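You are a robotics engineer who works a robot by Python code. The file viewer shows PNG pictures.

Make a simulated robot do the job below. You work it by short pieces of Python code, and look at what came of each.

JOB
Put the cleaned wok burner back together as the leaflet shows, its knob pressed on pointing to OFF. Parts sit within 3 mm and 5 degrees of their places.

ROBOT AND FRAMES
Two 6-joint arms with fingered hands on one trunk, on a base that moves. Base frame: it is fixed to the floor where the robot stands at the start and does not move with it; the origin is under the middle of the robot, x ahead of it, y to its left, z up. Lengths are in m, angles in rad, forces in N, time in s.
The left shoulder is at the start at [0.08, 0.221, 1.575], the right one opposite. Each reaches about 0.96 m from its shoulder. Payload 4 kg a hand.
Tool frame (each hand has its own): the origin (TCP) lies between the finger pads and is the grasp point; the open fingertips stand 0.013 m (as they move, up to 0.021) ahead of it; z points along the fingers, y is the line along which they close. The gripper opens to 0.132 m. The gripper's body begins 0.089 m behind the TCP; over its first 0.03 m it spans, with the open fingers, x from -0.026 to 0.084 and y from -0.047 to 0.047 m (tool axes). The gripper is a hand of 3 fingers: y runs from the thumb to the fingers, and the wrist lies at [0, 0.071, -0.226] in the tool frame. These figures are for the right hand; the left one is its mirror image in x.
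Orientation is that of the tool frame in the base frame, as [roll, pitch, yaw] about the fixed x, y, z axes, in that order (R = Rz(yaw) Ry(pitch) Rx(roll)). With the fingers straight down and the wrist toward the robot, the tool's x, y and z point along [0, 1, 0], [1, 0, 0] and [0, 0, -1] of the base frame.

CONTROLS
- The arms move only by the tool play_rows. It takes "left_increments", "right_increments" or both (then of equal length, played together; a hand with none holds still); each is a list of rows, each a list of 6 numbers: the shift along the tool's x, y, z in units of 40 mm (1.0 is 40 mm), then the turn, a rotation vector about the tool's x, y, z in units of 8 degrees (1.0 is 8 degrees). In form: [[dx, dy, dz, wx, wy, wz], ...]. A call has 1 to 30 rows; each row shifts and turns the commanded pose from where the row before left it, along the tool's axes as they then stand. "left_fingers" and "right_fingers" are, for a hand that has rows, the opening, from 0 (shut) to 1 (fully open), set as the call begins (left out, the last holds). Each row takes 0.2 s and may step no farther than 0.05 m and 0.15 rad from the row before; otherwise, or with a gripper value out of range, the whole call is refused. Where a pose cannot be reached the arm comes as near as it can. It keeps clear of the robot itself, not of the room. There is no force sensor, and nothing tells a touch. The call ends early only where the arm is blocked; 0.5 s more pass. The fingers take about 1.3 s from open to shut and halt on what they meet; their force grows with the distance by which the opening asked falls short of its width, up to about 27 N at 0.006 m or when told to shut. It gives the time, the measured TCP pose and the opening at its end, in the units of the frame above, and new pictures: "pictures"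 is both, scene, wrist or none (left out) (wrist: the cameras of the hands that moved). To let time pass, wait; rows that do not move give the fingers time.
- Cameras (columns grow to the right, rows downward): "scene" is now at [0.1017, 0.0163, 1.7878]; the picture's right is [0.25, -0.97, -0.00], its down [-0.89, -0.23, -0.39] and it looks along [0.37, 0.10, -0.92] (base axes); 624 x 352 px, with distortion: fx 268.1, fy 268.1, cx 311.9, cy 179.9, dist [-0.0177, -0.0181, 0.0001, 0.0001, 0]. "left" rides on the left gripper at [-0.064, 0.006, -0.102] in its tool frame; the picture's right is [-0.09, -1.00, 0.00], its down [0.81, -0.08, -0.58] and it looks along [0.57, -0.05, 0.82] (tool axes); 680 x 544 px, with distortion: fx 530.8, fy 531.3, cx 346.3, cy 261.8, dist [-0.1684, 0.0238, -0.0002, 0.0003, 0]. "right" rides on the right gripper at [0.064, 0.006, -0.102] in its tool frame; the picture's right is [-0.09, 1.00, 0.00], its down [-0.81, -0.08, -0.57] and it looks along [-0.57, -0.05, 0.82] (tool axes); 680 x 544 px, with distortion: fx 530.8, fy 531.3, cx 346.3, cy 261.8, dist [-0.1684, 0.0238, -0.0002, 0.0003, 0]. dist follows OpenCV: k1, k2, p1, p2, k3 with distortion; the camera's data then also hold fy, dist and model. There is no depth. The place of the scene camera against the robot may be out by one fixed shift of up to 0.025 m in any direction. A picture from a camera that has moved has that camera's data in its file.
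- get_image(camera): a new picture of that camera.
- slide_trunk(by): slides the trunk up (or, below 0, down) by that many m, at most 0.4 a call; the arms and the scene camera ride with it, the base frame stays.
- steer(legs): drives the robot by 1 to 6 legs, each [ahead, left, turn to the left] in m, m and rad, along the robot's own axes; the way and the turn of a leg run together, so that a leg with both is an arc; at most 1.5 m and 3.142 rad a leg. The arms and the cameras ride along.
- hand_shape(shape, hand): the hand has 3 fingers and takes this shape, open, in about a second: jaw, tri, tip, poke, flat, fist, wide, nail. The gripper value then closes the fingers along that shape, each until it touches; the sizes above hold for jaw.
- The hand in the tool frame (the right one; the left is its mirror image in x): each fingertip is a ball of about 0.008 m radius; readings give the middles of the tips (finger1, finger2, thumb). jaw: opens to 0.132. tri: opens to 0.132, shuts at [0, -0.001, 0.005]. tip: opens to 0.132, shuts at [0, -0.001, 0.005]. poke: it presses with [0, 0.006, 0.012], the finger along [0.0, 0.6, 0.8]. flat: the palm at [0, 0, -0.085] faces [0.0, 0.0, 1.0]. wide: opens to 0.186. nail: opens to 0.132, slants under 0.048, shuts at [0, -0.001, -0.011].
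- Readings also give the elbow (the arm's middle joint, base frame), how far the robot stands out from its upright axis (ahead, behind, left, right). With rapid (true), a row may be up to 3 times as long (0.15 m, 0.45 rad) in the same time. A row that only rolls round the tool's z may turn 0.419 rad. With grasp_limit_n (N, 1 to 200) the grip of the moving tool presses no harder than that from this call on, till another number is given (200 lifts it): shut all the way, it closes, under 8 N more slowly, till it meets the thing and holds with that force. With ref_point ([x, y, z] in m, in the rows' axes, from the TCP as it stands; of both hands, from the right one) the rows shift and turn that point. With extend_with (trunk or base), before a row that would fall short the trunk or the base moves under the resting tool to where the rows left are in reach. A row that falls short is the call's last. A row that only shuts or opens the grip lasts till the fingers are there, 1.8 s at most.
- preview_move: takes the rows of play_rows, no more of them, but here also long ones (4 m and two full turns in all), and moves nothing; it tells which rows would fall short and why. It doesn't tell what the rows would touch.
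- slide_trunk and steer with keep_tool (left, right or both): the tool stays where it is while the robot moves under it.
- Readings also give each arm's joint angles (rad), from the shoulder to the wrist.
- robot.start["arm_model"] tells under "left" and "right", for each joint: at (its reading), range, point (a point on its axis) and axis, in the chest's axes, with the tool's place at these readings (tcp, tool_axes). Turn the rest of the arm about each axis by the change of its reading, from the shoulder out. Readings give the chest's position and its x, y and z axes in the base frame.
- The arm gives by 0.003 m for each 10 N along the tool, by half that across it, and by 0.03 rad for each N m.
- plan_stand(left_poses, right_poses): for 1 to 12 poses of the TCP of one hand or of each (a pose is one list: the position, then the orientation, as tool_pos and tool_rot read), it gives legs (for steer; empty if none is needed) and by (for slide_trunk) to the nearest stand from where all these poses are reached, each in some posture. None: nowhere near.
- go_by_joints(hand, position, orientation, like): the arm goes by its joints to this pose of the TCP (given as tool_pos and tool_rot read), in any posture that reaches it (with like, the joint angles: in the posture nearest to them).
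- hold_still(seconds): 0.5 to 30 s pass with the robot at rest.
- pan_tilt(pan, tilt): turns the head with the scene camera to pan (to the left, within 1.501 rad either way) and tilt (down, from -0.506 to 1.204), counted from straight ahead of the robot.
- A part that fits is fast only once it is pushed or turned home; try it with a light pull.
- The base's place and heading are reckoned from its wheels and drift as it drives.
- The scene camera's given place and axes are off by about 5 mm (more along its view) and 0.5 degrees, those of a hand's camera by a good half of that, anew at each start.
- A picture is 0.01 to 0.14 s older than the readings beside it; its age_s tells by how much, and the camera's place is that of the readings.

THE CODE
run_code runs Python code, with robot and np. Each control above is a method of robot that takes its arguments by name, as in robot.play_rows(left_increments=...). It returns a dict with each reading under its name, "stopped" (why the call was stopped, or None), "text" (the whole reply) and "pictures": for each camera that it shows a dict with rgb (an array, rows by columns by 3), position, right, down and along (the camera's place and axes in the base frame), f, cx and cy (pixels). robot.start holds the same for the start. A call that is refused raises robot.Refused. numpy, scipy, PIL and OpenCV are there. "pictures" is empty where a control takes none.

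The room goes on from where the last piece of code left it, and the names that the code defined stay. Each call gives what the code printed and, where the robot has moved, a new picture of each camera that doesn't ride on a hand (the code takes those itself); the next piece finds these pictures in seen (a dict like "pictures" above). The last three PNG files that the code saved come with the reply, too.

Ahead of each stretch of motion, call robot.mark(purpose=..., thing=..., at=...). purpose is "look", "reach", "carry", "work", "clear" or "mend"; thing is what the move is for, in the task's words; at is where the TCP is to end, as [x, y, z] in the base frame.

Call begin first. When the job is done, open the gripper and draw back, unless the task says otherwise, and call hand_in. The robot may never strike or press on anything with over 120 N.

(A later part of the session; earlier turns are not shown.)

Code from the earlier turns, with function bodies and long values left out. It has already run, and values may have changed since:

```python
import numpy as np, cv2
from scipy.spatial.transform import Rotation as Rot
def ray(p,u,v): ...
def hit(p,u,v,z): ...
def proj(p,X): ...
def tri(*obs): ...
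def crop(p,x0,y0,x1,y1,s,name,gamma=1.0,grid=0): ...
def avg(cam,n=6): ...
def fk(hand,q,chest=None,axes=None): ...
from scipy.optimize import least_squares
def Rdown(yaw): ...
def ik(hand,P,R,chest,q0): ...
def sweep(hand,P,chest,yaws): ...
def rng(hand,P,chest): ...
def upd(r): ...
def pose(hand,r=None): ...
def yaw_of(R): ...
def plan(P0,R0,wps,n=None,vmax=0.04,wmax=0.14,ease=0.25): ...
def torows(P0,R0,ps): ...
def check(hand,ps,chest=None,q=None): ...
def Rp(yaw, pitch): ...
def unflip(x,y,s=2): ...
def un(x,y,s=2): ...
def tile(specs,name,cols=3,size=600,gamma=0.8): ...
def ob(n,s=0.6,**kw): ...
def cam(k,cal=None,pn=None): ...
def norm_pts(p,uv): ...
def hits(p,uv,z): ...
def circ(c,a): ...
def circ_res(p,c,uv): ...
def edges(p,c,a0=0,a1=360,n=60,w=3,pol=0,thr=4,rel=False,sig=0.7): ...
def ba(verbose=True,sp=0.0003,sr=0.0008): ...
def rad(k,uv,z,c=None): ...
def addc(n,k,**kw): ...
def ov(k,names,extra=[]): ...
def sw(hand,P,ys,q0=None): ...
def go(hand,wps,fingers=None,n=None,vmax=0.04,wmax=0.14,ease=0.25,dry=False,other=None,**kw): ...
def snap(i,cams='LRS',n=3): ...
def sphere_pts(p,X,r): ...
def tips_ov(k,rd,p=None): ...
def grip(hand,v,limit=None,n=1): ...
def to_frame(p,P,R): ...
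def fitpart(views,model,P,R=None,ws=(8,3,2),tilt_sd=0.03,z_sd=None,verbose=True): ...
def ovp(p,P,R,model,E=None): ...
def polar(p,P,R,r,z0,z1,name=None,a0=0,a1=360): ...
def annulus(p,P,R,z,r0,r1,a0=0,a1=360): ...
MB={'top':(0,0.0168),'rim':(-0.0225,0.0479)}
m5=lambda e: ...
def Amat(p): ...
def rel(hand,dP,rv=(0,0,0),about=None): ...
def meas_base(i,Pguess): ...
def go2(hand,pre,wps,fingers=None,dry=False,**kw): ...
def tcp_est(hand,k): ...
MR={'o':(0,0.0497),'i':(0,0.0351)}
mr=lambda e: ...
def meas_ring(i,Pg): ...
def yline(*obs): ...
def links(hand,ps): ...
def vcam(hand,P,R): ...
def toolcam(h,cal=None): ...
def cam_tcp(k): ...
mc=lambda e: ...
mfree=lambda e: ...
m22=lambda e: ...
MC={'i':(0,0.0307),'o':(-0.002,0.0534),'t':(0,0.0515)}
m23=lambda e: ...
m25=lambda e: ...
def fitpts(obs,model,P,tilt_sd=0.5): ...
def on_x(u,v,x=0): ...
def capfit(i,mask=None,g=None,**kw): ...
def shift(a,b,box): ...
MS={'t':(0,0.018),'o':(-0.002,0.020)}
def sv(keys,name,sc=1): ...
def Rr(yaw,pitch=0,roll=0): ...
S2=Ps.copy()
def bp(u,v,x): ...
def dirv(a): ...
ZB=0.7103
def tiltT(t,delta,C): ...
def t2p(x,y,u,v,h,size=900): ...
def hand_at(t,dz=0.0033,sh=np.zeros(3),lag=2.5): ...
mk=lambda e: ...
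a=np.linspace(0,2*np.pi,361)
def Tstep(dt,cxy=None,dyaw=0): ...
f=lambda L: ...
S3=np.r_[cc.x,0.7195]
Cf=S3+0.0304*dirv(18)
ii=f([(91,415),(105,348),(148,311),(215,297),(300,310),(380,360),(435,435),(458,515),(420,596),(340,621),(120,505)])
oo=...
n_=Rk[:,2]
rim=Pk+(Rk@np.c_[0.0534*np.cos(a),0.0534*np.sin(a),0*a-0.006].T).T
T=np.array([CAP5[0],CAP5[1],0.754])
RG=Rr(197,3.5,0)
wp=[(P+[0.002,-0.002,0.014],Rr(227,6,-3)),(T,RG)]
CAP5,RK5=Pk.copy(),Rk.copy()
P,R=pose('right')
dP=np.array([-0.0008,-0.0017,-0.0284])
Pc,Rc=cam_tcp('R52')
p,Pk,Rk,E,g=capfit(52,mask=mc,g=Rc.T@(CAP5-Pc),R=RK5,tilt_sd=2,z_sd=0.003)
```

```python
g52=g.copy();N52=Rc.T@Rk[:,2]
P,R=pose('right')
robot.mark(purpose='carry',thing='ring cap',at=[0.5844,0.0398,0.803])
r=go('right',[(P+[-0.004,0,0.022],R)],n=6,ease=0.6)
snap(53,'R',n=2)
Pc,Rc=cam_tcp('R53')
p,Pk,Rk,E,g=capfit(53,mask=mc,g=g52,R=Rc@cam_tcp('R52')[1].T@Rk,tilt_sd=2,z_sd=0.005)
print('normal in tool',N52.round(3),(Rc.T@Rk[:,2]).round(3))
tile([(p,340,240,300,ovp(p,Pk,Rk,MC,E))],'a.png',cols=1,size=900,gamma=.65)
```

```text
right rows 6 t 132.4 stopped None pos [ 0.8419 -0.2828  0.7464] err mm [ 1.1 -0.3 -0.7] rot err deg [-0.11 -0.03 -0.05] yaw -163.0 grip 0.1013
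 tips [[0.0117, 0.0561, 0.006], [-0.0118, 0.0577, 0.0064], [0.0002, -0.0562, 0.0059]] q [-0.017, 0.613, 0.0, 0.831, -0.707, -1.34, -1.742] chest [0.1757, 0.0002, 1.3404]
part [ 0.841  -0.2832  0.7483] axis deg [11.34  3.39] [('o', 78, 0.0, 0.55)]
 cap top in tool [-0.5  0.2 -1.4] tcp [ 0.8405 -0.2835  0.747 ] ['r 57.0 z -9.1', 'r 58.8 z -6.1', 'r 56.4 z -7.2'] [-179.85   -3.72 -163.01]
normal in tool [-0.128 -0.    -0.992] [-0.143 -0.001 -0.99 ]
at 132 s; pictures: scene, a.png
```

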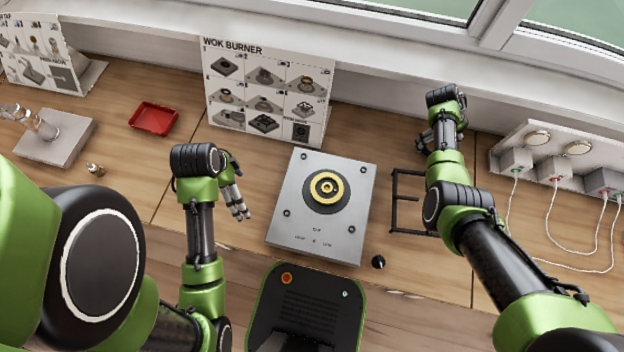

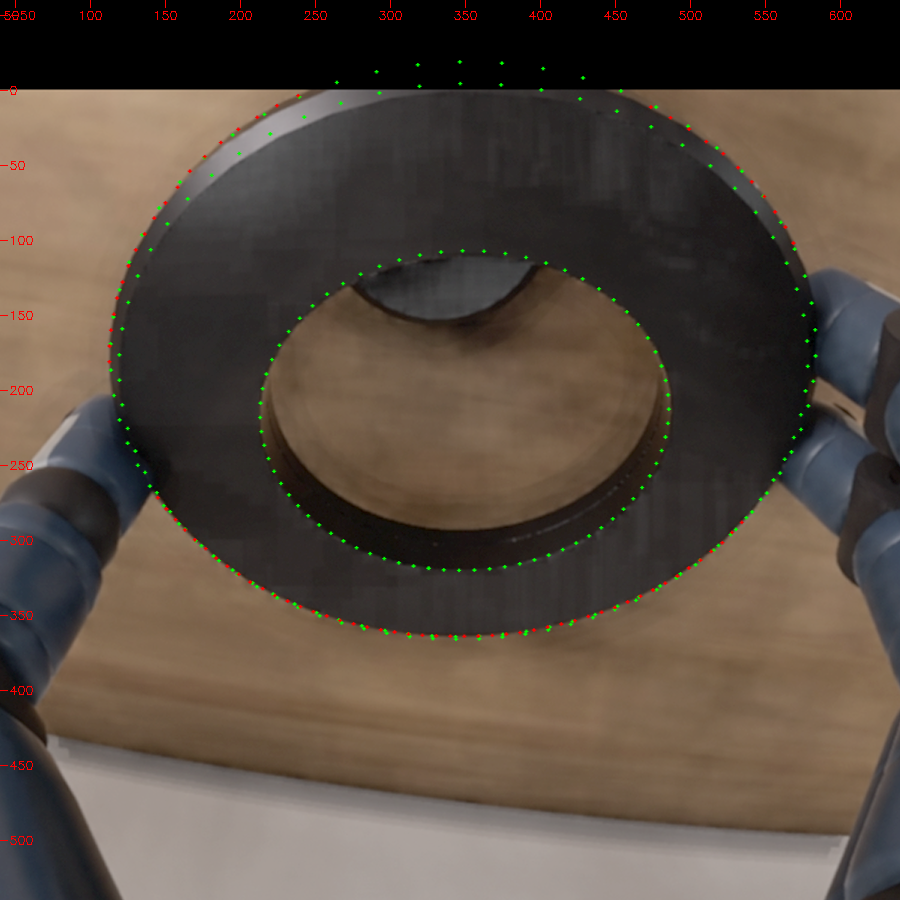

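```python
gH=g.copy();NH=np.array([-0.135,0,-0.991])
RB=Rr(235,-7.8,0);print(RB@NH)
BRT=np.array([0.5844,0.0398,0.7968])
TB=BRT+[0,0,0.006+0.017]-RB@gH;print(TB)
wp=[([0.822,-0.268,0.80],Rr(202,0.5)),([0.74,-0.16,0.838],Rr(216,-4.5)),([0.612,0.012,0.836],Rr(232,-7.8)),(TB,RB)]
ps=go('right',wp,dry=True,vmax=0.034,ease=0.3)
r=go('right',wp,vmax=0.034,ease=0.3)
snap(54,'LR')
Pc,Rc=cam_tcp('R54')
p=cam('R54');pl=cam('L54')
Ck=Pc+Rc@gH;Rk=Rot.align_vectors([Rc@NH],[[0,0,1]])[0].as_matrix()
print(MR,MB)
tile([(p,340,240,300,ovp(p,Ck,Rk,MC)+ov('R54',[])+ovp(p,BRT,np.eye(3),MR)),(pl,330,420,130,ovp(pl,Ck,Rk,MC)+ovp(pl,BRT,np.eye(3),MR))],'a.png',cols=2,size=900,gamma=.65)
```

```text
[-0.00042627 -0.00060877  1.00015271]
[0.58438466 0.03946664 0.81839438]
right 0 [ 0.839 -0.281  0.759] -162 [-0.02  0.58  0.    0.9  -0.7  -1.36 -1.78] 0.0
right 3 [ 0.815 -0.261  0.807] -156 [-0.04  0.43  0.    1.3  -0.65 -1.46 -1.96] 0.0
right 6 [ 0.754 -0.18   0.837] -146 [-0.2   0.24  0.    1.67 -0.61 -1.55 -2.04] 0.0
right 9 [ 0.693 -0.094  0.838] -138 [-0.41  0.11  0.    1.84 -0.62 -1.59 -1.99] 0.0
right 12 [ 0.632 -0.012  0.837] -130 [-0.65  0.04  0.    1.91 -0.65 -1.64 -1.9 ] 0.0
right 15 [0.592 0.033 0.824] -126 [-0.79  0.01  0.    1.91 -0.67 -1.64 -1.82] 0.0
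right 16 [0.584 0.039 0.818] -125 [-0.82  0.01  0.    1.9  -0.67 -1.64 -1.8 ] 0.0
17 every row is in reach
right fingertips at the last pose, as now bent (base frame): [[0.531, 0.063, 0.813], [0.544, 0.083, 0.816], [0.631, 0.007, 0.815]]
right rows 17 t 136.4 stopped None pos [0.5816 0.0391 0.8201] err mm [-2.8 -0.4  1.7] rot err deg [ 0.07 -0.09 -0.08] yaw -125.1 grip 0.1012
 tips [[0.0117, 0.0561, 0.006], [-0.0118, 0.0577, 0.0064], [0.0002, -0.0562, 0.0059]] q [-0.824, 0.003, 0.0, 1.909, -0.675, -1.644, -1.801] chest [0.1727, 0.0013, 1.3397]
{'o': (0, 0.0497), 'i': (0, 0.0351)} {'top': (0, 0.0168), 'rim': (-0.0225, 0.0479)}
at 136 s; pictures: scene, a.png
```

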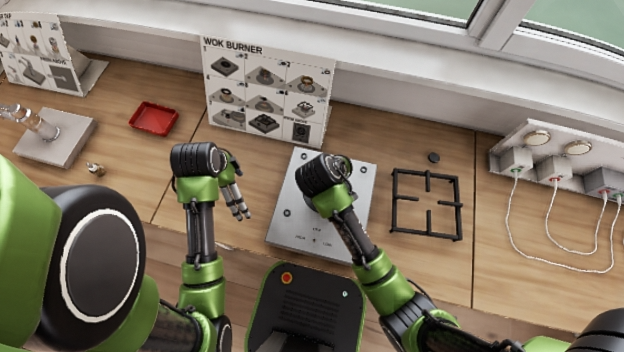

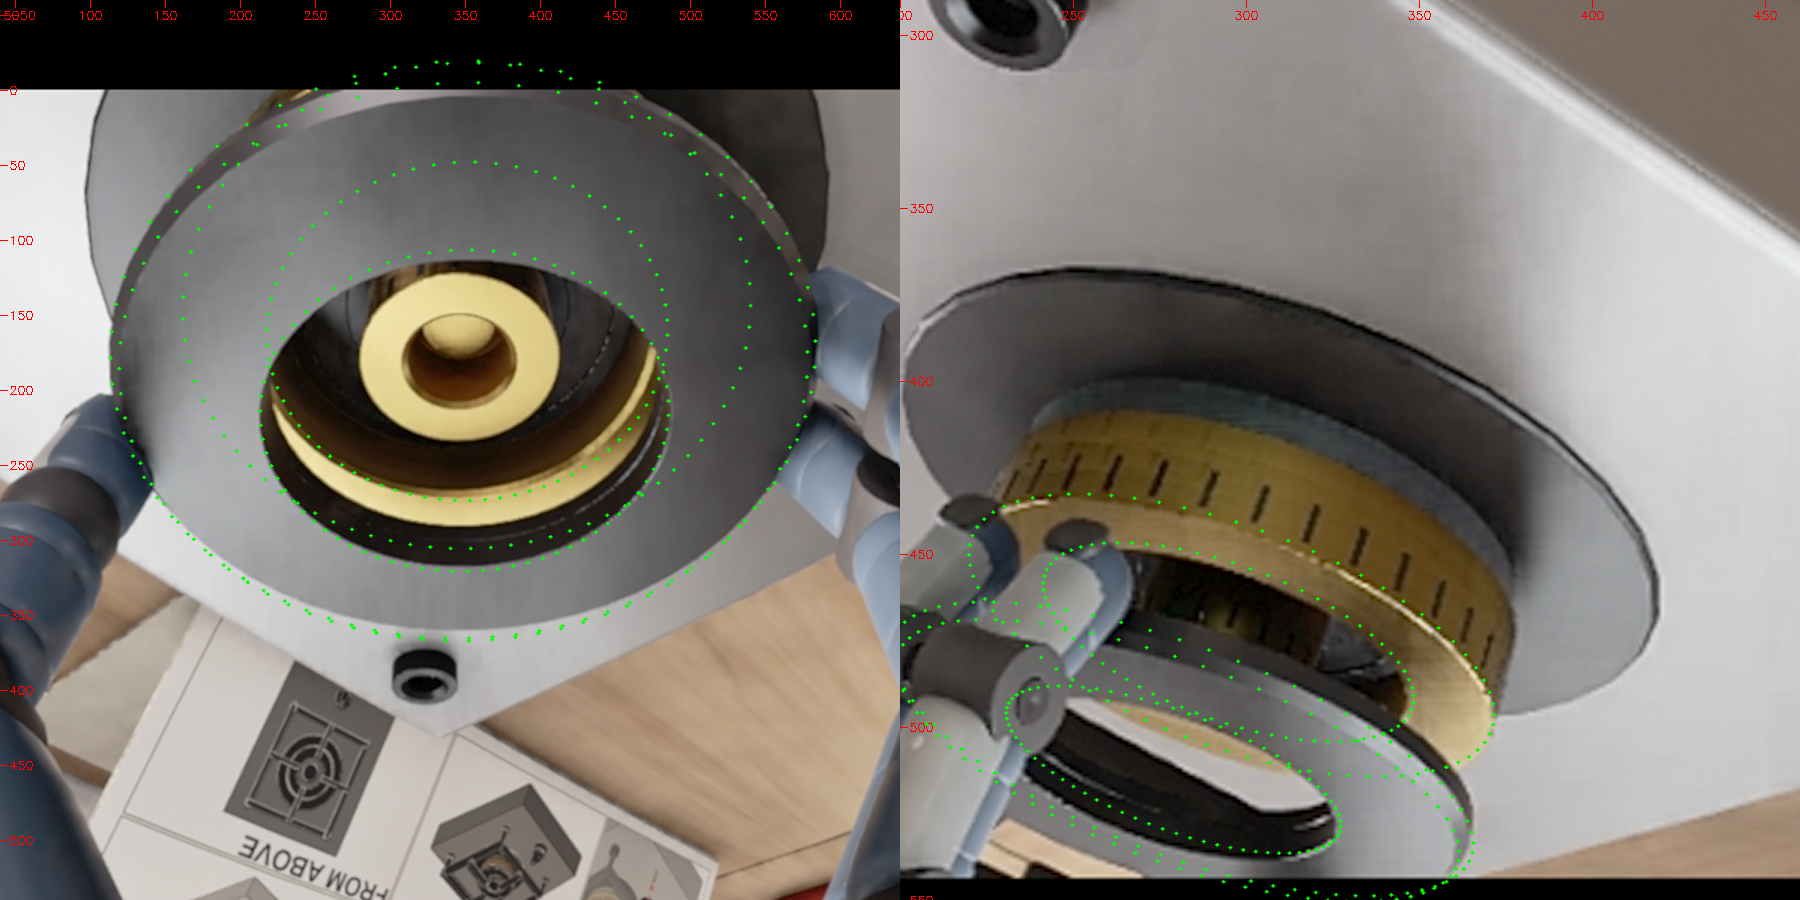

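```python
f=lambda L,u=340,v=240,h=300,ox=0:np.array([t2p(x-ox,y,u,v,h) for x,y in L])
ii=f([(261,415),(290,335),(370,279),(470,261),(570,278),(650,340),(672,415),(640,495),(560,550),(470,566),(370,548),(290,490)])
tt=f([(470,96),(330,117),(220,178),(610,118),(720,185),(470,631),(300,600),(200,540),(650,590),(740,520)])
Pk,Rk=fitpts([(p,'i',ii),(p,'t',tt)],MC,Ck)
Pk,Rk,E=fitpart([(p,[('i',dict(n=90,thr=2)),('t',dict(n=120,thr=2))],mc)],MC,Pk,R=Rk,ws=(3,2,1.5),tilt_sd=2)
print('in tool',(Rc.T@(Pk-Pc)*1e3).round(1),(Rc.T@Rk[:,2]).round(3))
Pb,Rb,Eb=fitpart([(p,[('top',dict(n=72,pol=-1,thr=4))],None)],MB,[0.5838,0.0398,0.8008],ws=(8,3,2),tilt_sd=0.003,z_sd=0.002)
print('ring - crown',((Pk-Pb)*1e3).round(1))
tile([(p,340,240,300,ovp(p,Pk,Rk,MC,E)+ovp(p,Pb,Rb,{'top':MB['top']},Eb)),(pl,310,480,90,ovp(pl,Pk,Rk,MC)+ovp(pl,BRT,np.eye(3),MR))],'a.png',cols=2,size=900,gamma=.65)
```

```text
[0.584  0.0383 0.8214] [2.  1.9] [-0.8 -1.2 -0.1  0.7 -1.3 -1.7 -1.1 -1.2 -1.   0.2  0.8  1.   0.9 -0.6  0.  -0.1  2.5  0.1  0.2 -1.2 -0.9  1.9 -0.1  0.1]
part [0.5839 0.038  0.8216] axis deg [1.81 2.57] [('i', 90, -0.32, 0.3), ('t', 82, 0.18, 0.33)]
in tool [-0.9  0.3 -1.6] [-0.193 -0.001 -0.981]
part [0.5842 0.0372 0.8018] axis deg [-0.01 -0.01] [('top', 72, -0.0, 0.24)]
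ring - crown [-0.3  0.8 19.7]
at 136 s; pictures: a.png
```

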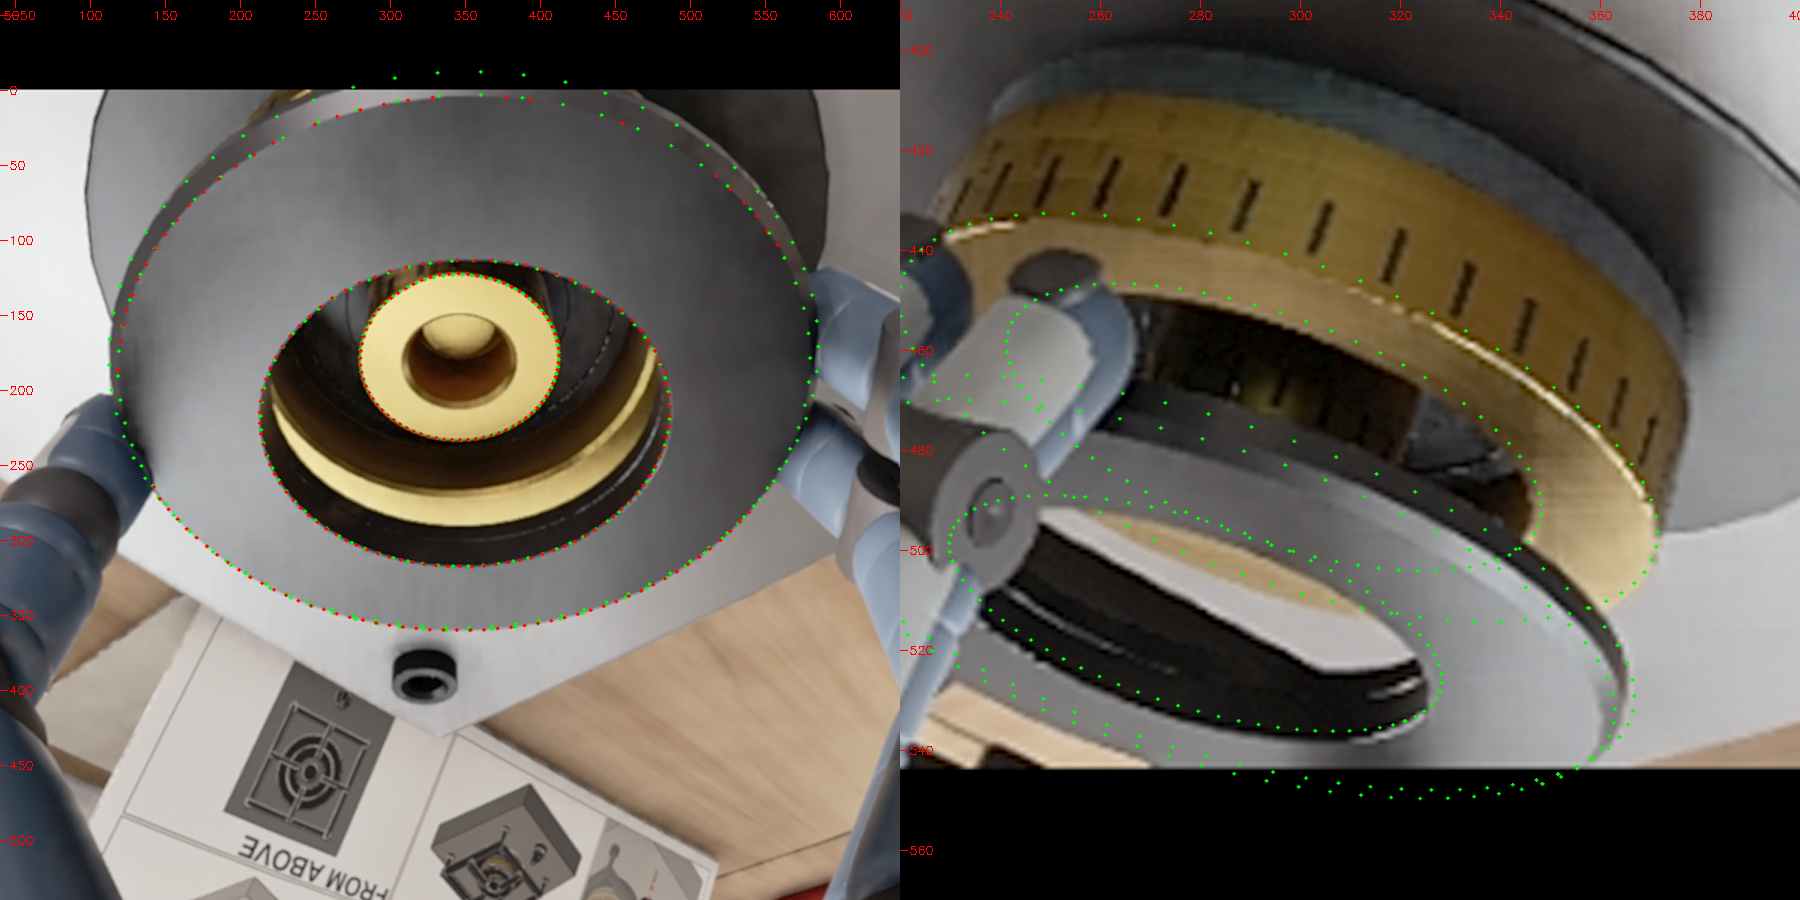

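```python
n_=Rk[:,2];rv=np.cross(n_,[0,0,1.]);rv=rv/np.linalg.norm(rv)*np.arccos(n_[2])*0.9;Qf=Rot.from_rotvec(rv).as_matrix()
dC=np.array([0.0006,-0.0007,-0.0180])
def hp(s,sz): 
    Qs=Rot.from_rotvec(rv*s).as_matrix();return Pk+dC*[s,s,sz]+Qs@(Pc-Pk),Qs@Rc
ps=[hp(*x) for x in [(0.25,0.1),(0.6,0.3),(0.9,0.5),(1,0.67),(1,0.8),(1,0.91),(1,1)]]
robot.mark(purpose='carry',thing='ring cap',at=[float(x) for x in ps[-1][0]])
r=upd(robot.play_rows(right_increments=torows(Pc,Rc,ps)))
print(r['time'],r['stopped'],r['right_grip_width'],r['right_fingertips'],r['right_tool_pos'],ps[-1][0],np.degrees(r['right_tool_rot']))
Ck=Pk+dC
snap(55,'LR')
Pc,Rc=cam_tcp('R55');p=cam('R55');pl=cam('L55')
Pk,Rk,E=fitpart([(p,[('i',dict(n=90,thr=2)),('t',dict(n=120,thr=2))],mc)],MC,Pc+Rc@np.array([-0.0009,0.0003,-0.0016]),ws=(6,3,2,1.5),tilt_sd=2)
print('in tool',(Rc.T@(Pk-Pc)*1e3).round(1),(Rc.T@Rk[:,2]).round(3))
Pb,Rb,Eb=fitpart([(p,[('top',dict(n=72,pol=-1,thr=4))],None)],MB,[0.5838,0.039,0.8008],ws=(12,8,3,2),tilt_sd=0.003,z_sd=0.002)
print('ring - crown',((Pk-Pb)*1e3).round(1))
tile([(p,340,240,300,ovp(p,Pk,Rk,MC,E)+ovp(p,Pb,Rb,{'top':MB['top']},Eb)),(pl,310,460,90)],'a.png',cols=2,size=900,gamma=.65)
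```

```text
138.2 None 0.1012 [[0.0117, 0.0561, 0.006], [-0.0118, 0.0577, 0.0064], [0.0002, -0.0562, 0.0059]] [0.5843, 0.0383, 0.8024] [0.58446141 0.036656   0.80183579] [-179.85145189   10.65701499 -125.0193909 ]
part [0.5837 0.0387 0.8048] axis deg [0.69 1.  ] [('i', 90, -0.3, 0.36), ('t', 86, 0.2, 0.33)]
in tool [-1.   0.3 -1.6] [-0.207 -0.002 -0.978]
part [0.5828 0.0386 0.8026] axis deg [-0.02 -0.03] [('top', 72, -0.01, 0.32)]
ring - crown [0.9 0.1 2.1]
at 138 s; pictures: scene, a.png
```

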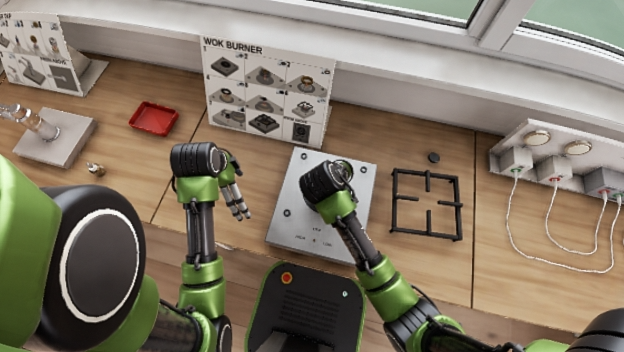

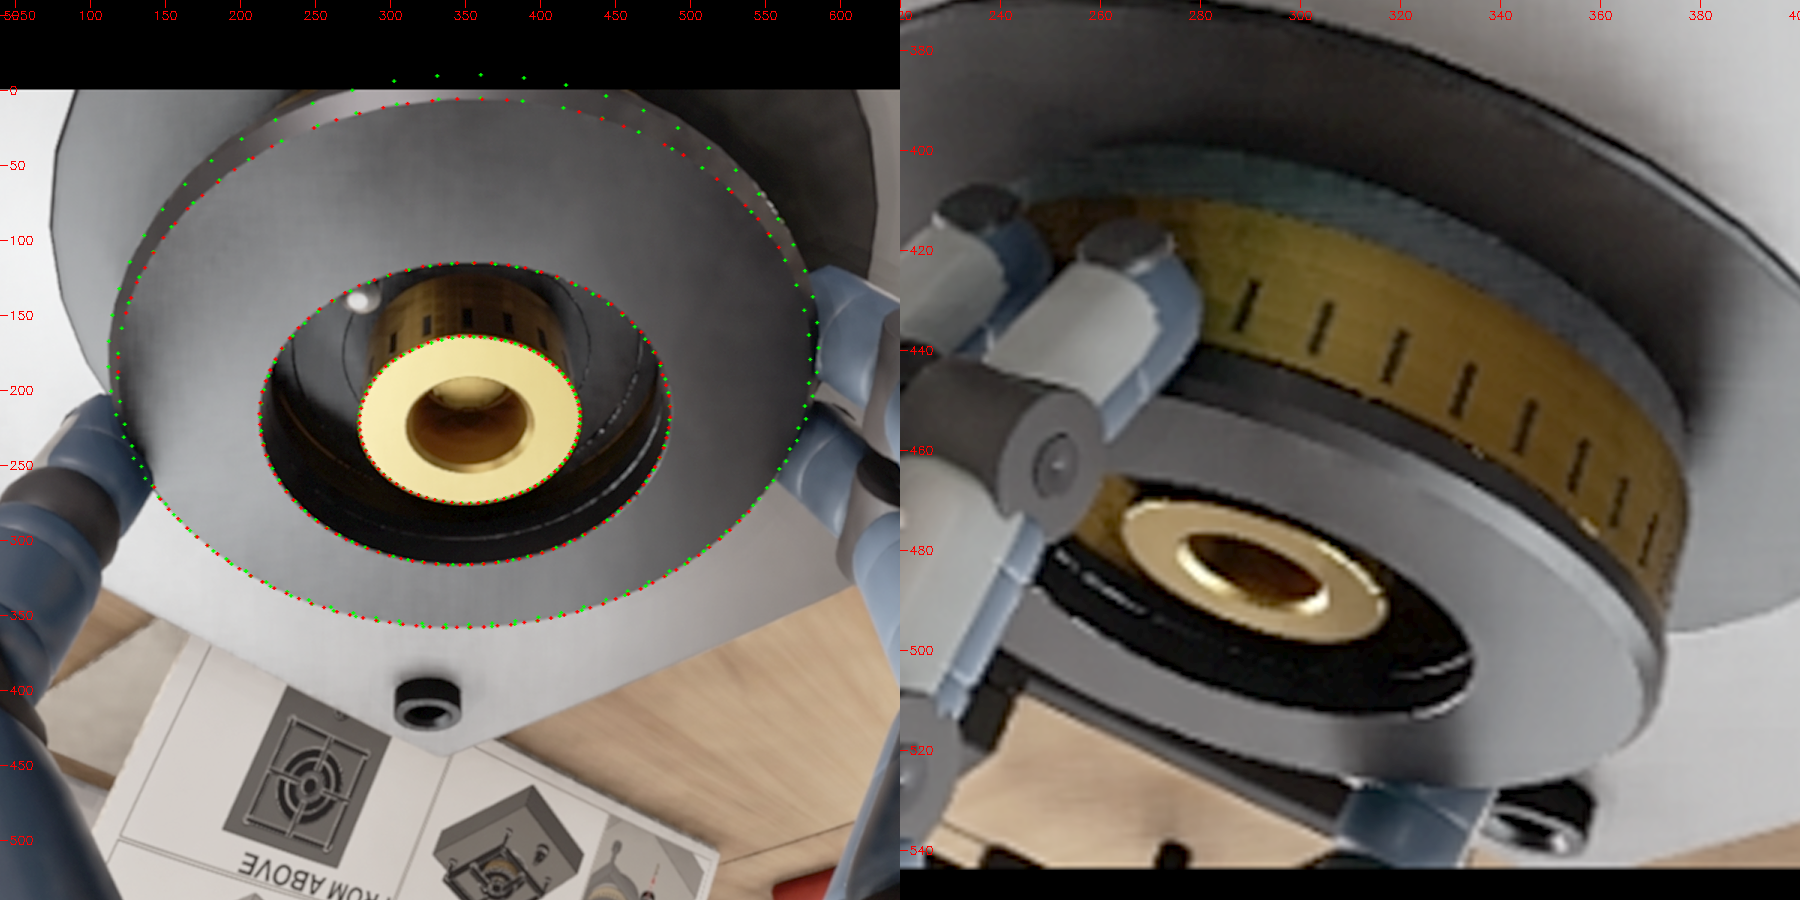

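```python
robot.mark(purpose='clear',thing='ring cap',at=[0.5844,0.0398,0.83])
r=grip('right',0.92)
snap(56,'LRS')
Pc,Rc=cam_tcp('R56');p=cam('R56');pl=cam('L56')
Pk,Rk,E=fitpart([(p,[('i',dict(n=90,thr=2)),('t',dict(n=120,thr=2))],None)],MC,Pc+Rc@np.array([-0.0009,0.0003,-0.0016]),ws=(6,3,2,1.5),tilt_sd=2)
Pb,Rb,Eb=fitpart([(p,[('top',dict(n=72,pol=-1,thr=4))],None)],MB,[0.5838,0.039,0.8008],ws=(12,8,3,2),tilt_sd=2,z_sd=0.002)
print('ring - crown',((Pk-Pb)*1e3).round(1))
tile([(p,340,240,300,ovp(p,Pk,Rk,MC,E)+ovp(p,Pb,Rb,{'top':MB['top']},Eb)),(pl,310,460,90)],'a.png',cols=2,size=900,gamma=.65)
```

```text
right grip -> 0.1223 t 139.3 stopped None pos [0.5844 0.0379 0.8021] rot [-179.85   10.66 -125.02] tips [[0.0122, 0.0692, 0.006], [-0.0119, 0.0677, 0.0048], [-0.0001, -0.0701, 0.0049]]
part [0.5845 0.0394 0.8028] axis deg [-0.14  0.07] [('i', 90, -0.33, 0.41), ('t', 110, 0.1, 0.41)]
part [0.5829 0.0388 0.8023] axis deg [-0.34 -0.57] [('top', 72, -0.0, 0.24)]
ring - crown [1.6 0.7 0.5]
at 139 s; pictures: scene, a.png
```

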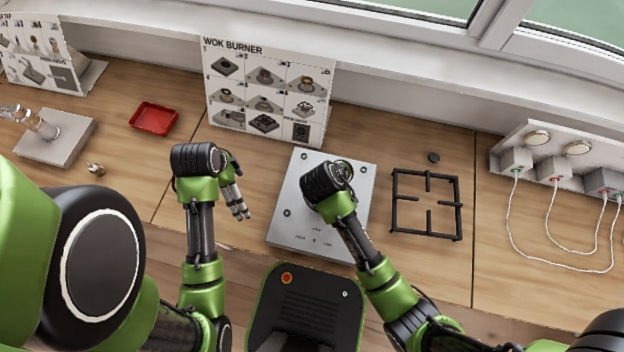

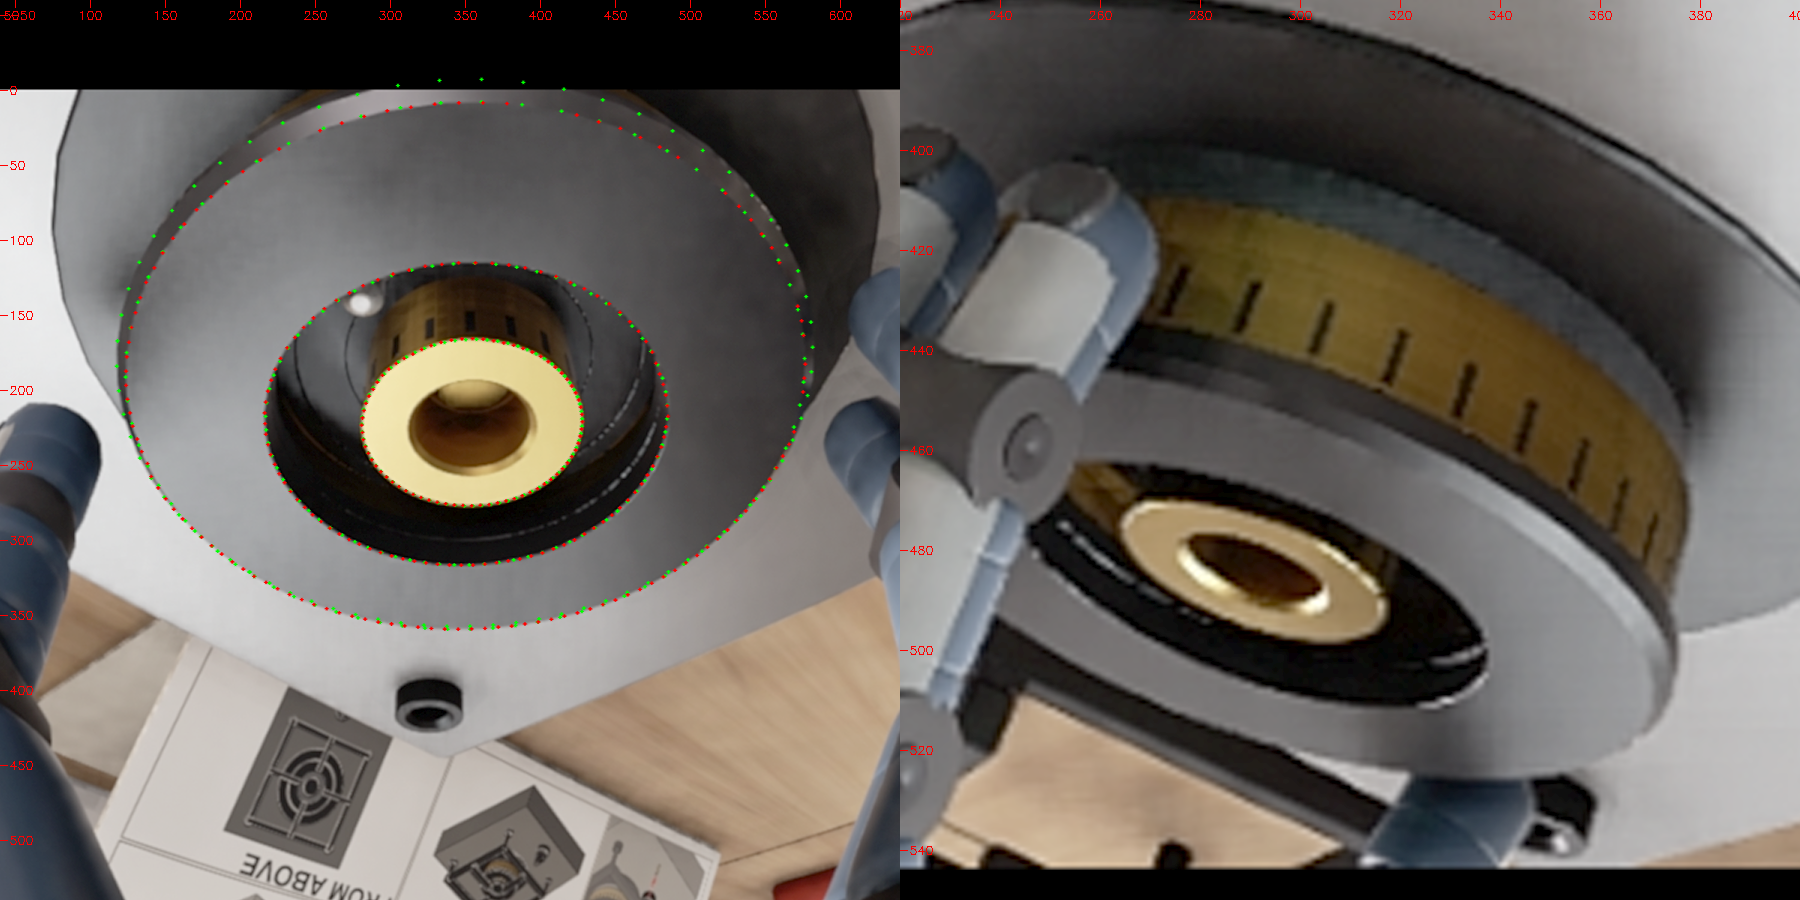

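```python
RCT=np.array([0.5845,0.0394,0.8028])
obs=[]
for k in ['R38','R39','R40','R41','R42']:
    q=cam(k)
    Ps_,Rs_,E_=fitpart([(q,[('o',dict(n=120,pol=1,thr=3))],None)],MS,S2,ws=(8,3,2),z_sd=0.0005,tilt_sd=0.002,verbose=False)
    e=E_[0][2]
    s=least_squares(lambda x:circ_res(q,[x[0],x[1],0.7175,x[2]],e),[S2[0],S2[1],0.02],loss='soft_l1',f_scale=0.5,x_scale=1e-3)
    print(k,len(e),s.x.round(4),q['position'].round(4),s.fun.std().round(2))
for k in ['R51','R53']:
    q=cam(k)
    Ps_,Rs_,E_=fitpart([(q,[('o',dict(n=120,pol=1,thr=3))],lambda e:(e[:,1]>(100 if k=='R51' else 135)))],MS,S3+[-0.001,-0.001,0],ws=(10,3,2),z_sd=0.0002,tilt_sd=0.002)
tile([('R38',335,60,130),('R40',265,50,130),('R34',340,470,100),('R54',300,460,110)],'a.png',cols=2,size=700,gamma=.5)
```

```text
R38 37 [ 0.8204 -0.2946  0.02  ] [ 0.8217 -0.2921  0.8399] 0.12
R39 29 [ 0.8211 -0.2954  0.0202] [ 0.8105 -0.2876  0.8408] 0.13
R40 34 [ 0.8206 -0.294   0.0202] [ 0.8104 -0.2862  0.8132] 0.22
R41 31 [ 0.8204 -0.2945  0.0203] [ 0.811  -0.2863  0.8094] 0.18
R42 33 [ 0.8203 -0.2956  0.0205] [ 0.8009 -0.2734  0.8203] 0.16
part [ 0.8157 -0.2935  0.7195] axis deg [ 0. -0.] [('o', 30, -0.0, 0.25)]
part [ 0.8161 -0.2931  0.7195] axis deg [ 0. -0.] [('o', 18, 0.01, 0.14)]
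at 139 s; pictures: a.png
```

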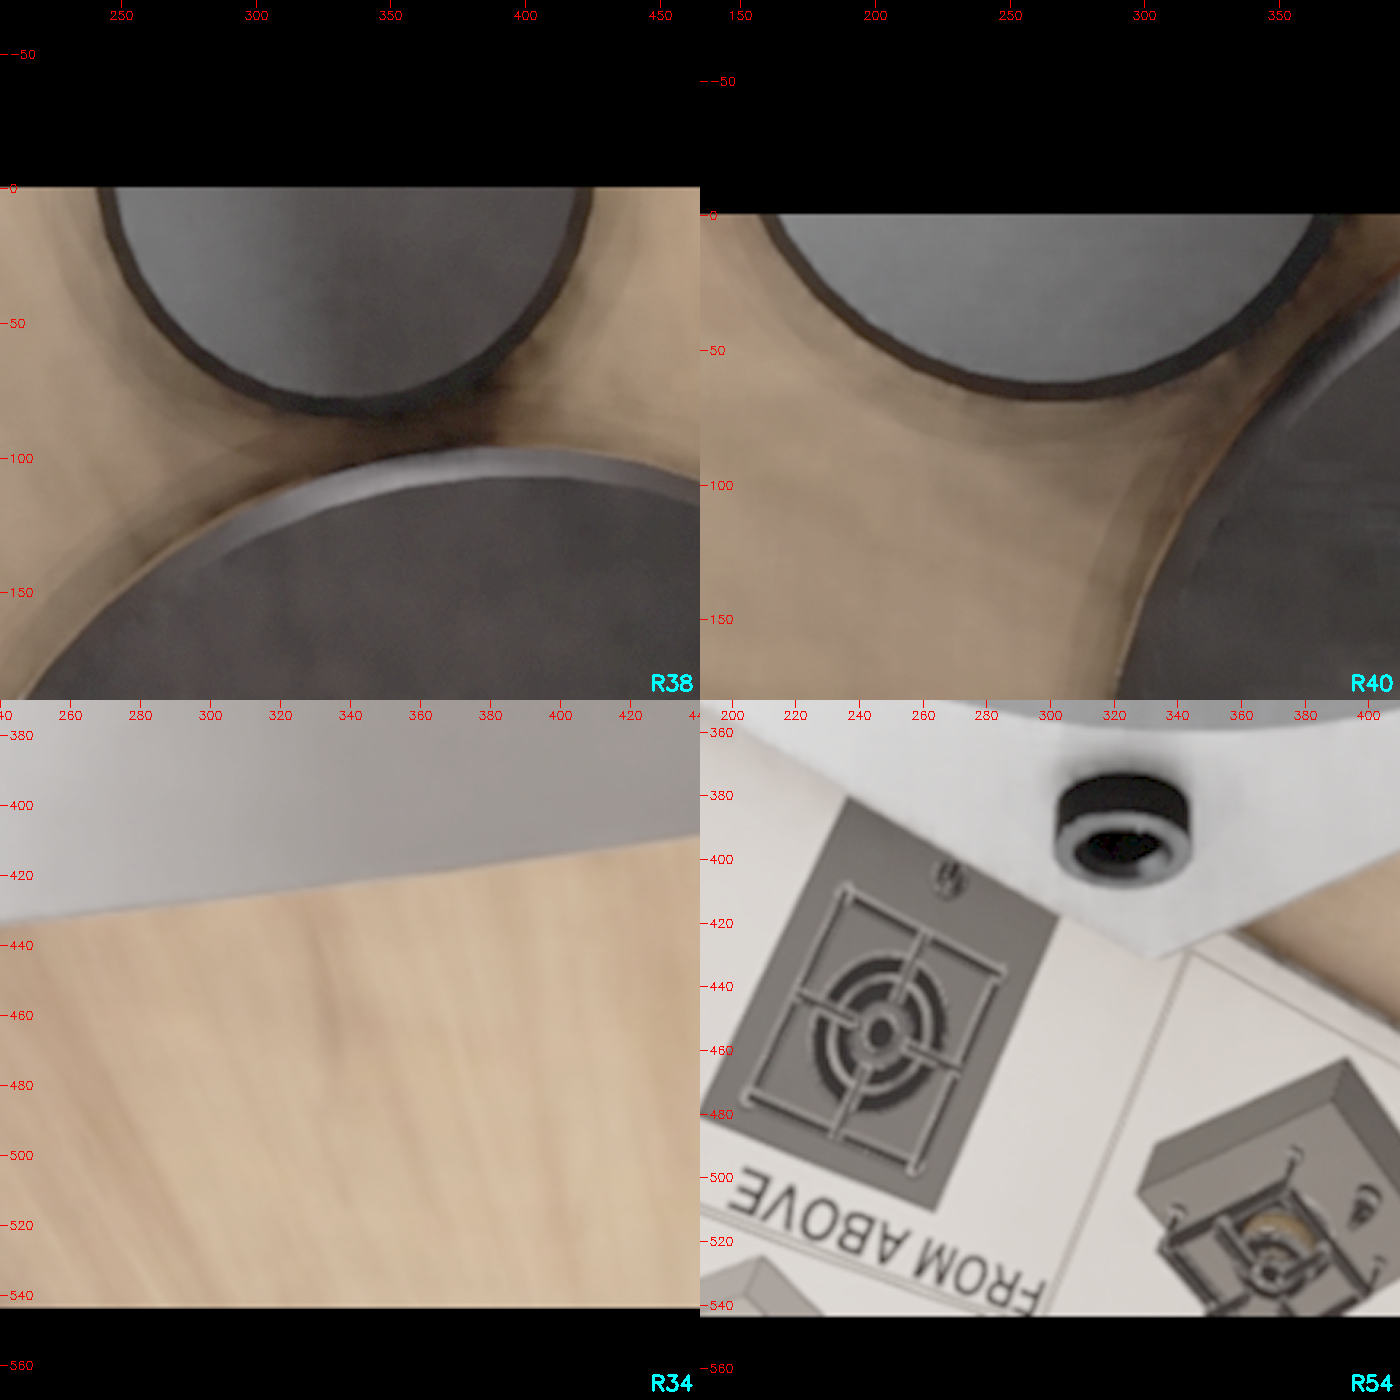

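```python
S4=np.array([0.8160,-0.2932,0.7195])
P,R=pose('right')
r=upd(robot.hand_shape(shape='nail',hand='right'))
robot.mark(purpose='clear',thing='ring cap',at=[0.592,0.028,0.838])
r=go('right',[(P+[0.001,-0.001,0.022],R),([0.592,0.028,0.838],Rr(234,-8))],n=3,ease=0)
robot.mark(purpose='reach',thing='small cap',at=[float(S4[0]),float(S4[1]),0.7075])
YS=220
wp=[([0.78,-0.245,0.805],Rr(222,-1)),([0.812,-0.288,0.765],Rr(YS)),([S4[0],S4[1],0.735],Rr(YS))]
r=go('right',wp,fingers=0.36,vmax=0.042)
snap(57,'R')
Pc,Rc=cam_tcp('R57');p=cam('R57')
Ps_,Rs_,E_=fitpart([(p,[('o',dict(n=120,pol=1,thr=3))],None)],MS,S4,ws=(12,5,3,2),z_sd=0.0005,tilt_sd=0.002)
print('in tool',(Rc.T@(Ps_-Pc)*1e3).round(1))
tile([(p,340,200,200,ovp(p,Ps_,Rs_,MS,E_))],'a.png',cols=1,size=900,gamma=.55)
```

```text
right rows 3 t 141.3 stopped None pos [0.592  0.0284 0.8374] err mm [ 0.   0.4 -0.6] rot err deg [ 0.36  0.06 -0.01] yaw -126.1 grip 0.1322
 tips [[0.0116, 0.0741, 0.0047], [-0.0123, 0.0738, 0.0053], [-0.0004, -0.0756, 0.0036]] q [-0.784, 0.01, 0.0, 1.957, -0.665, -1.67, -1.848] chest [0.1728, 0.0011, 1.3397]
right rows 12 t 145.0 stopped None pos [ 0.8166 -0.292   0.7355] err mm [0.6 1.2 0.5] rot err deg [-0.06  0.02  0.03] yaw -140.0 grip 0.0468
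 tips [[0.0115, 0.032, -0.0118], [-0.0117, 0.0308, -0.0109], [0.0002, -0.0315, -0.0115]] q [0.033, 0.389, 0.0, 1.162, -0.562, -1.108, -2.162] chest [0.175, 0.0009, 1.3391]
part [ 0.8164 -0.2918  0.7204] axis deg [-0.01 -0.  ] [('o', 92, -0.01, 0.22)]
in tool [-0.4  0.4 15.4]
at 145 s; pictures: scene, a.png
```

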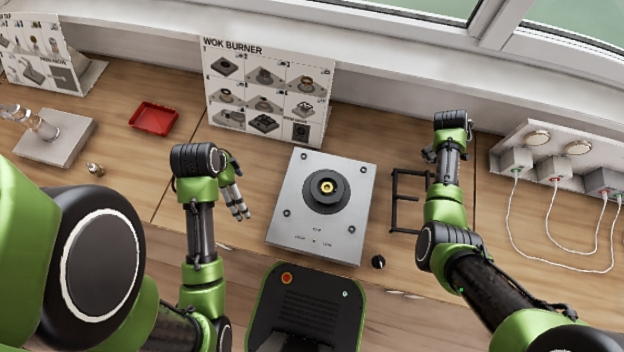

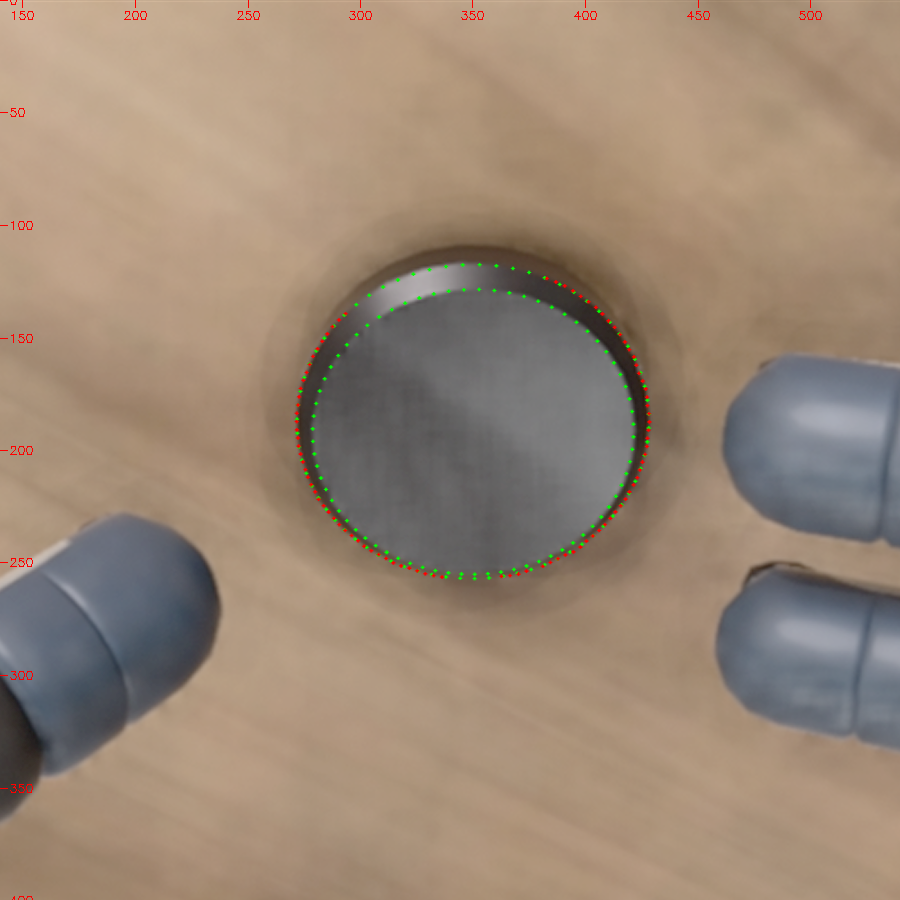

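```python
P,R=pose('right')
dP=R@np.array([-0.0010,0.0004,0])+[0,0,0.7063-0.7355]
r=go('right',[(P+dP*[1,1,0.6],Rr(YS)),(P+dP,Rr(YS))],n=5,ease=0.5)
r=grip('right',0.2,limit=5)
snap(58,'R',n=2)
Pc,Rc=cam_tcp('R58');p=cam('R58')
ms=lambda e:(e[:,1]<190)|((e[:,1]>305)&(e[:,0]>320)&(e[:,0]<400))
Ps_,Rs_,E_=fitpart([(p,[('t',dict(n=120,thr=2))],None)],MS,Ps_,ws=(12,5,3,2),z_sd=0.004,tilt_sd=0.01)
print('in tool',(Rc.T@(Ps_-Pc)*1e3).round(1))
robot.mark(purpose='carry',thing='small cap',at=[0.584,0.0398,0.80])
r=upd(robot.play_rows(right_increments=[[0,0,-0.003/0.04,0,0,0],[0,0,-0.005/0.04,0,0,0],[0,0,-0.008/0.04,0,0,0],[0,0,-0.008/0.04,0,0,0]]))
print(r['time'],r['stopped'],r['right_grip_width'],r['right_fingertips'],r['right_tool_pos'],np.degrees(r['right_tool_rot']))
snap(59,'R',n=2)
tile([(p,350,240,170,ovp(p,Ps_,Rs_,MS,E_)),('R59',350,240,170)],'a.png',cols=2,size=900,gamma=.55)
```

```text
right rows 5 t 146.4 stopped None pos [ 0.819  -0.2916  0.7088] err mm [ 1.9 -0.5  2.5] rot err deg [-0.11 -0.1   0.08] yaw -139.9 grip 0.0471
 tips [[0.0115, 0.032, -0.0118], [-0.0117, 0.0308, -0.0109], [0.0002, -0.0315, -0.0115]] q [0.031, 0.407, 0.0, 1.052, -0.592, -1.031, -2.103] chest [0.1747, 0.0011, 1.3392]
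right grip -> 0.034 t 147.8 stopped None pos [ 0.8186 -0.292   0.7083] rot [-179.85   -0.06 -139.97] tips [[0.0119, 0.0247, -0.0114], [-0.0113, 0.0244, -0.0105], [-0.0002, -0.025, -0.0131]]
part [ 0.8154 -0.2928  0.7226] axis deg [0.03 0.16] [('t', 116, -0.0, 0.29)]
in tool [  0.    0.8 -13.6]
149.1 None 0.0342 [[0.0119, 0.0247, -0.0114], [-0.0113, 0.0244, -0.0105], [-0.0002, -0.025, -0.0131]] [0.8174, -0.2908, 0.7314] [-179.96604345   -0.05729578 -139.91629357]
at 149 s; pictures: scene, a.png
```

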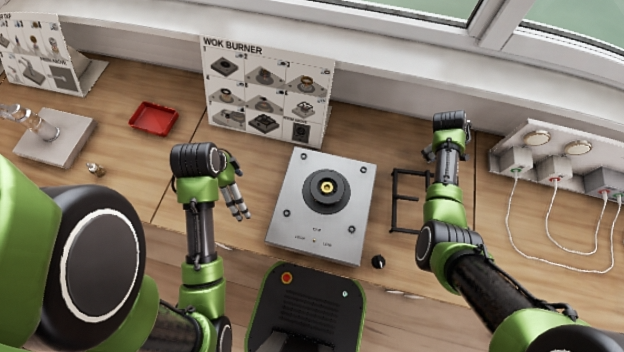

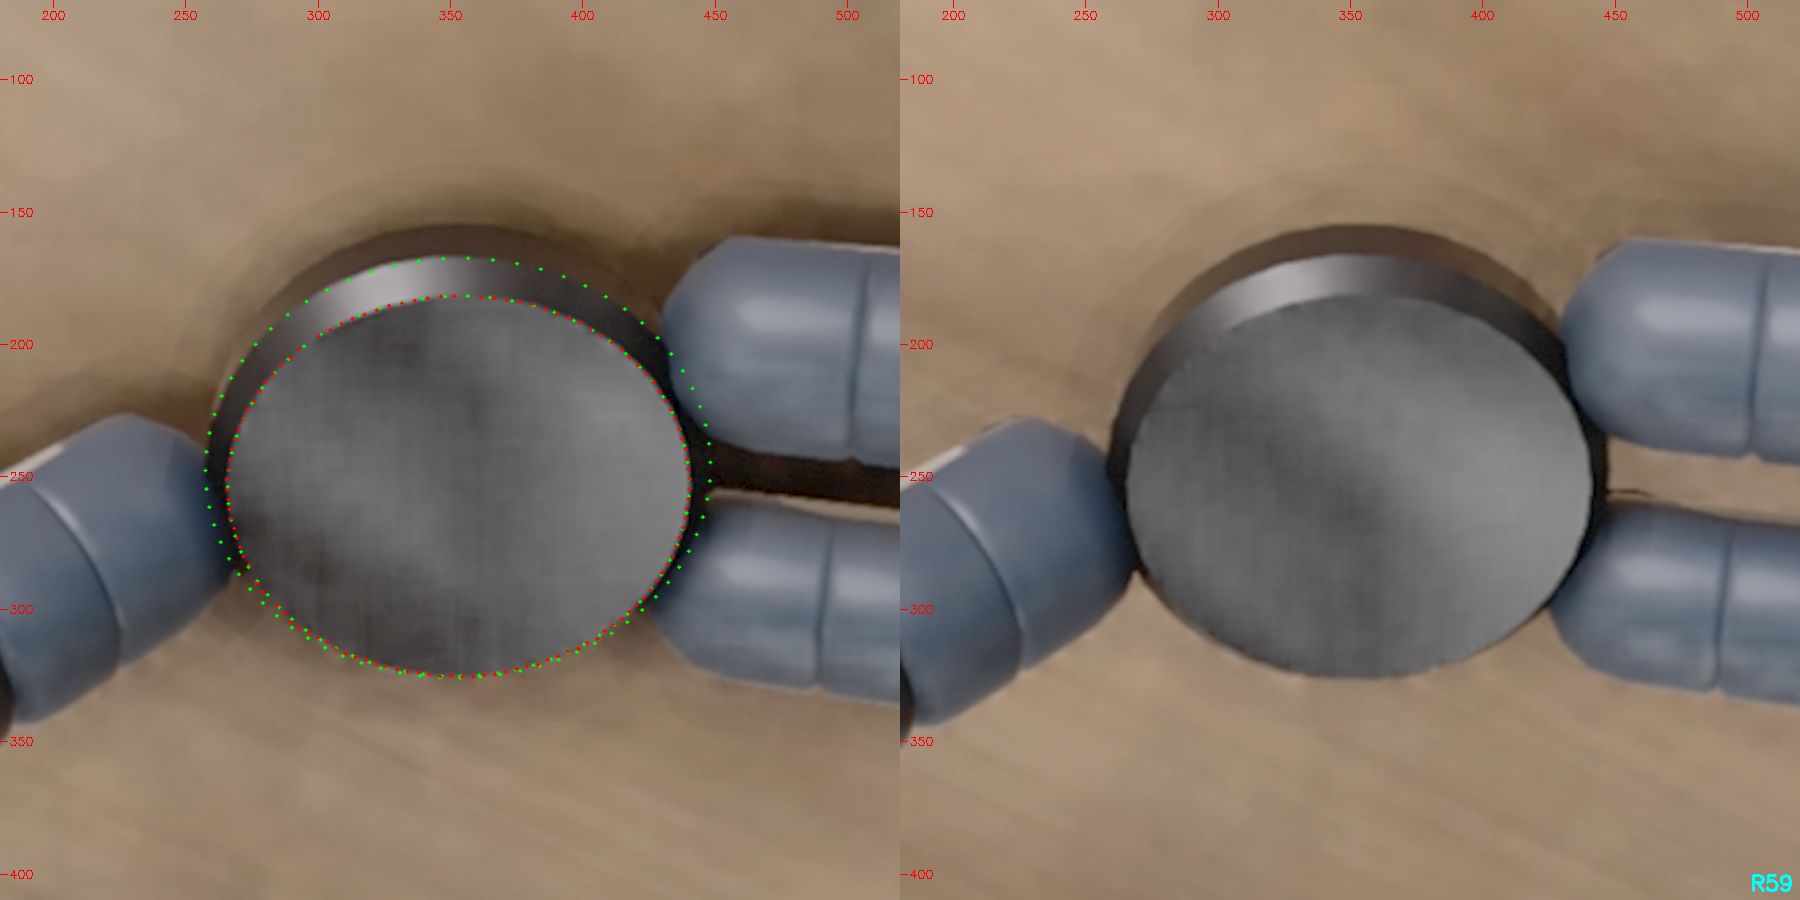

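```python
gS=np.array([0,0.0008,-0.0136]);RS=Rr(262)
CRN=np.array([0.5838,0.0398,0.8008])
TS=CRN+[0,0,0.0245]-RS@gS;print(TS)
wp=[([0.805,-0.275,0.79],Rr(223)),([0.73,-0.165,0.825],Rr(236)),([0.612,0.010,0.826],Rr(257)),(TS,RS)]
r=go('right',wp,vmax=0.036,ease=0.3)
snap(60,'LR')
Pc,Rc=cam_tcp('R60');p=cam('R60');pl=cam('L60')
Ps_,Rs_,E_=fitpart([(p,[('t',dict(n=120,thr=2))],None)],MS,Pc+Rc@gS,ws=(6,3,2),z_sd=0.004,tilt_sd=0.5)
print('in tool',(Rc.T@(Ps_-Pc)*1e3).round(1))
tile([(p,340,240,300,ovp(p,Ps_,Rs_,MS,E_)+ovp(p,RCT,np.eye(3),MC)),(pl,295,490,55,ovp(pl,Ps_,Rs_,MS))],'a.png',cols=2,size=900,gamma=.65)
```

```text
[0.58459221 0.03968866 0.8117    ]
right rows 16 t 152.8 stopped None pos [0.5863 0.0397 0.8115] err mm [ 1.7  0.  -0.2] rot err deg [-0.17 -0.01  0.14] yaw -97.9 grip 0.0333
 tips [[0.0119, 0.0247, -0.0114], [-0.0119, 0.0242, -0.0105], [-0.0002, -0.025, -0.0131]] q [-0.801, 0.005, 0.0, 1.888, -0.552, -1.454, -2.264] chest [0.1728, 0.0029, 1.3394]
part [0.5838 0.04   0.826 ] axis deg [-0.1   2.07] [('t', 113, -0.04, 0.72)]
in tool [ -0.2   0.9 -13.8]
at 153 s; pictures: scene, a.png
```

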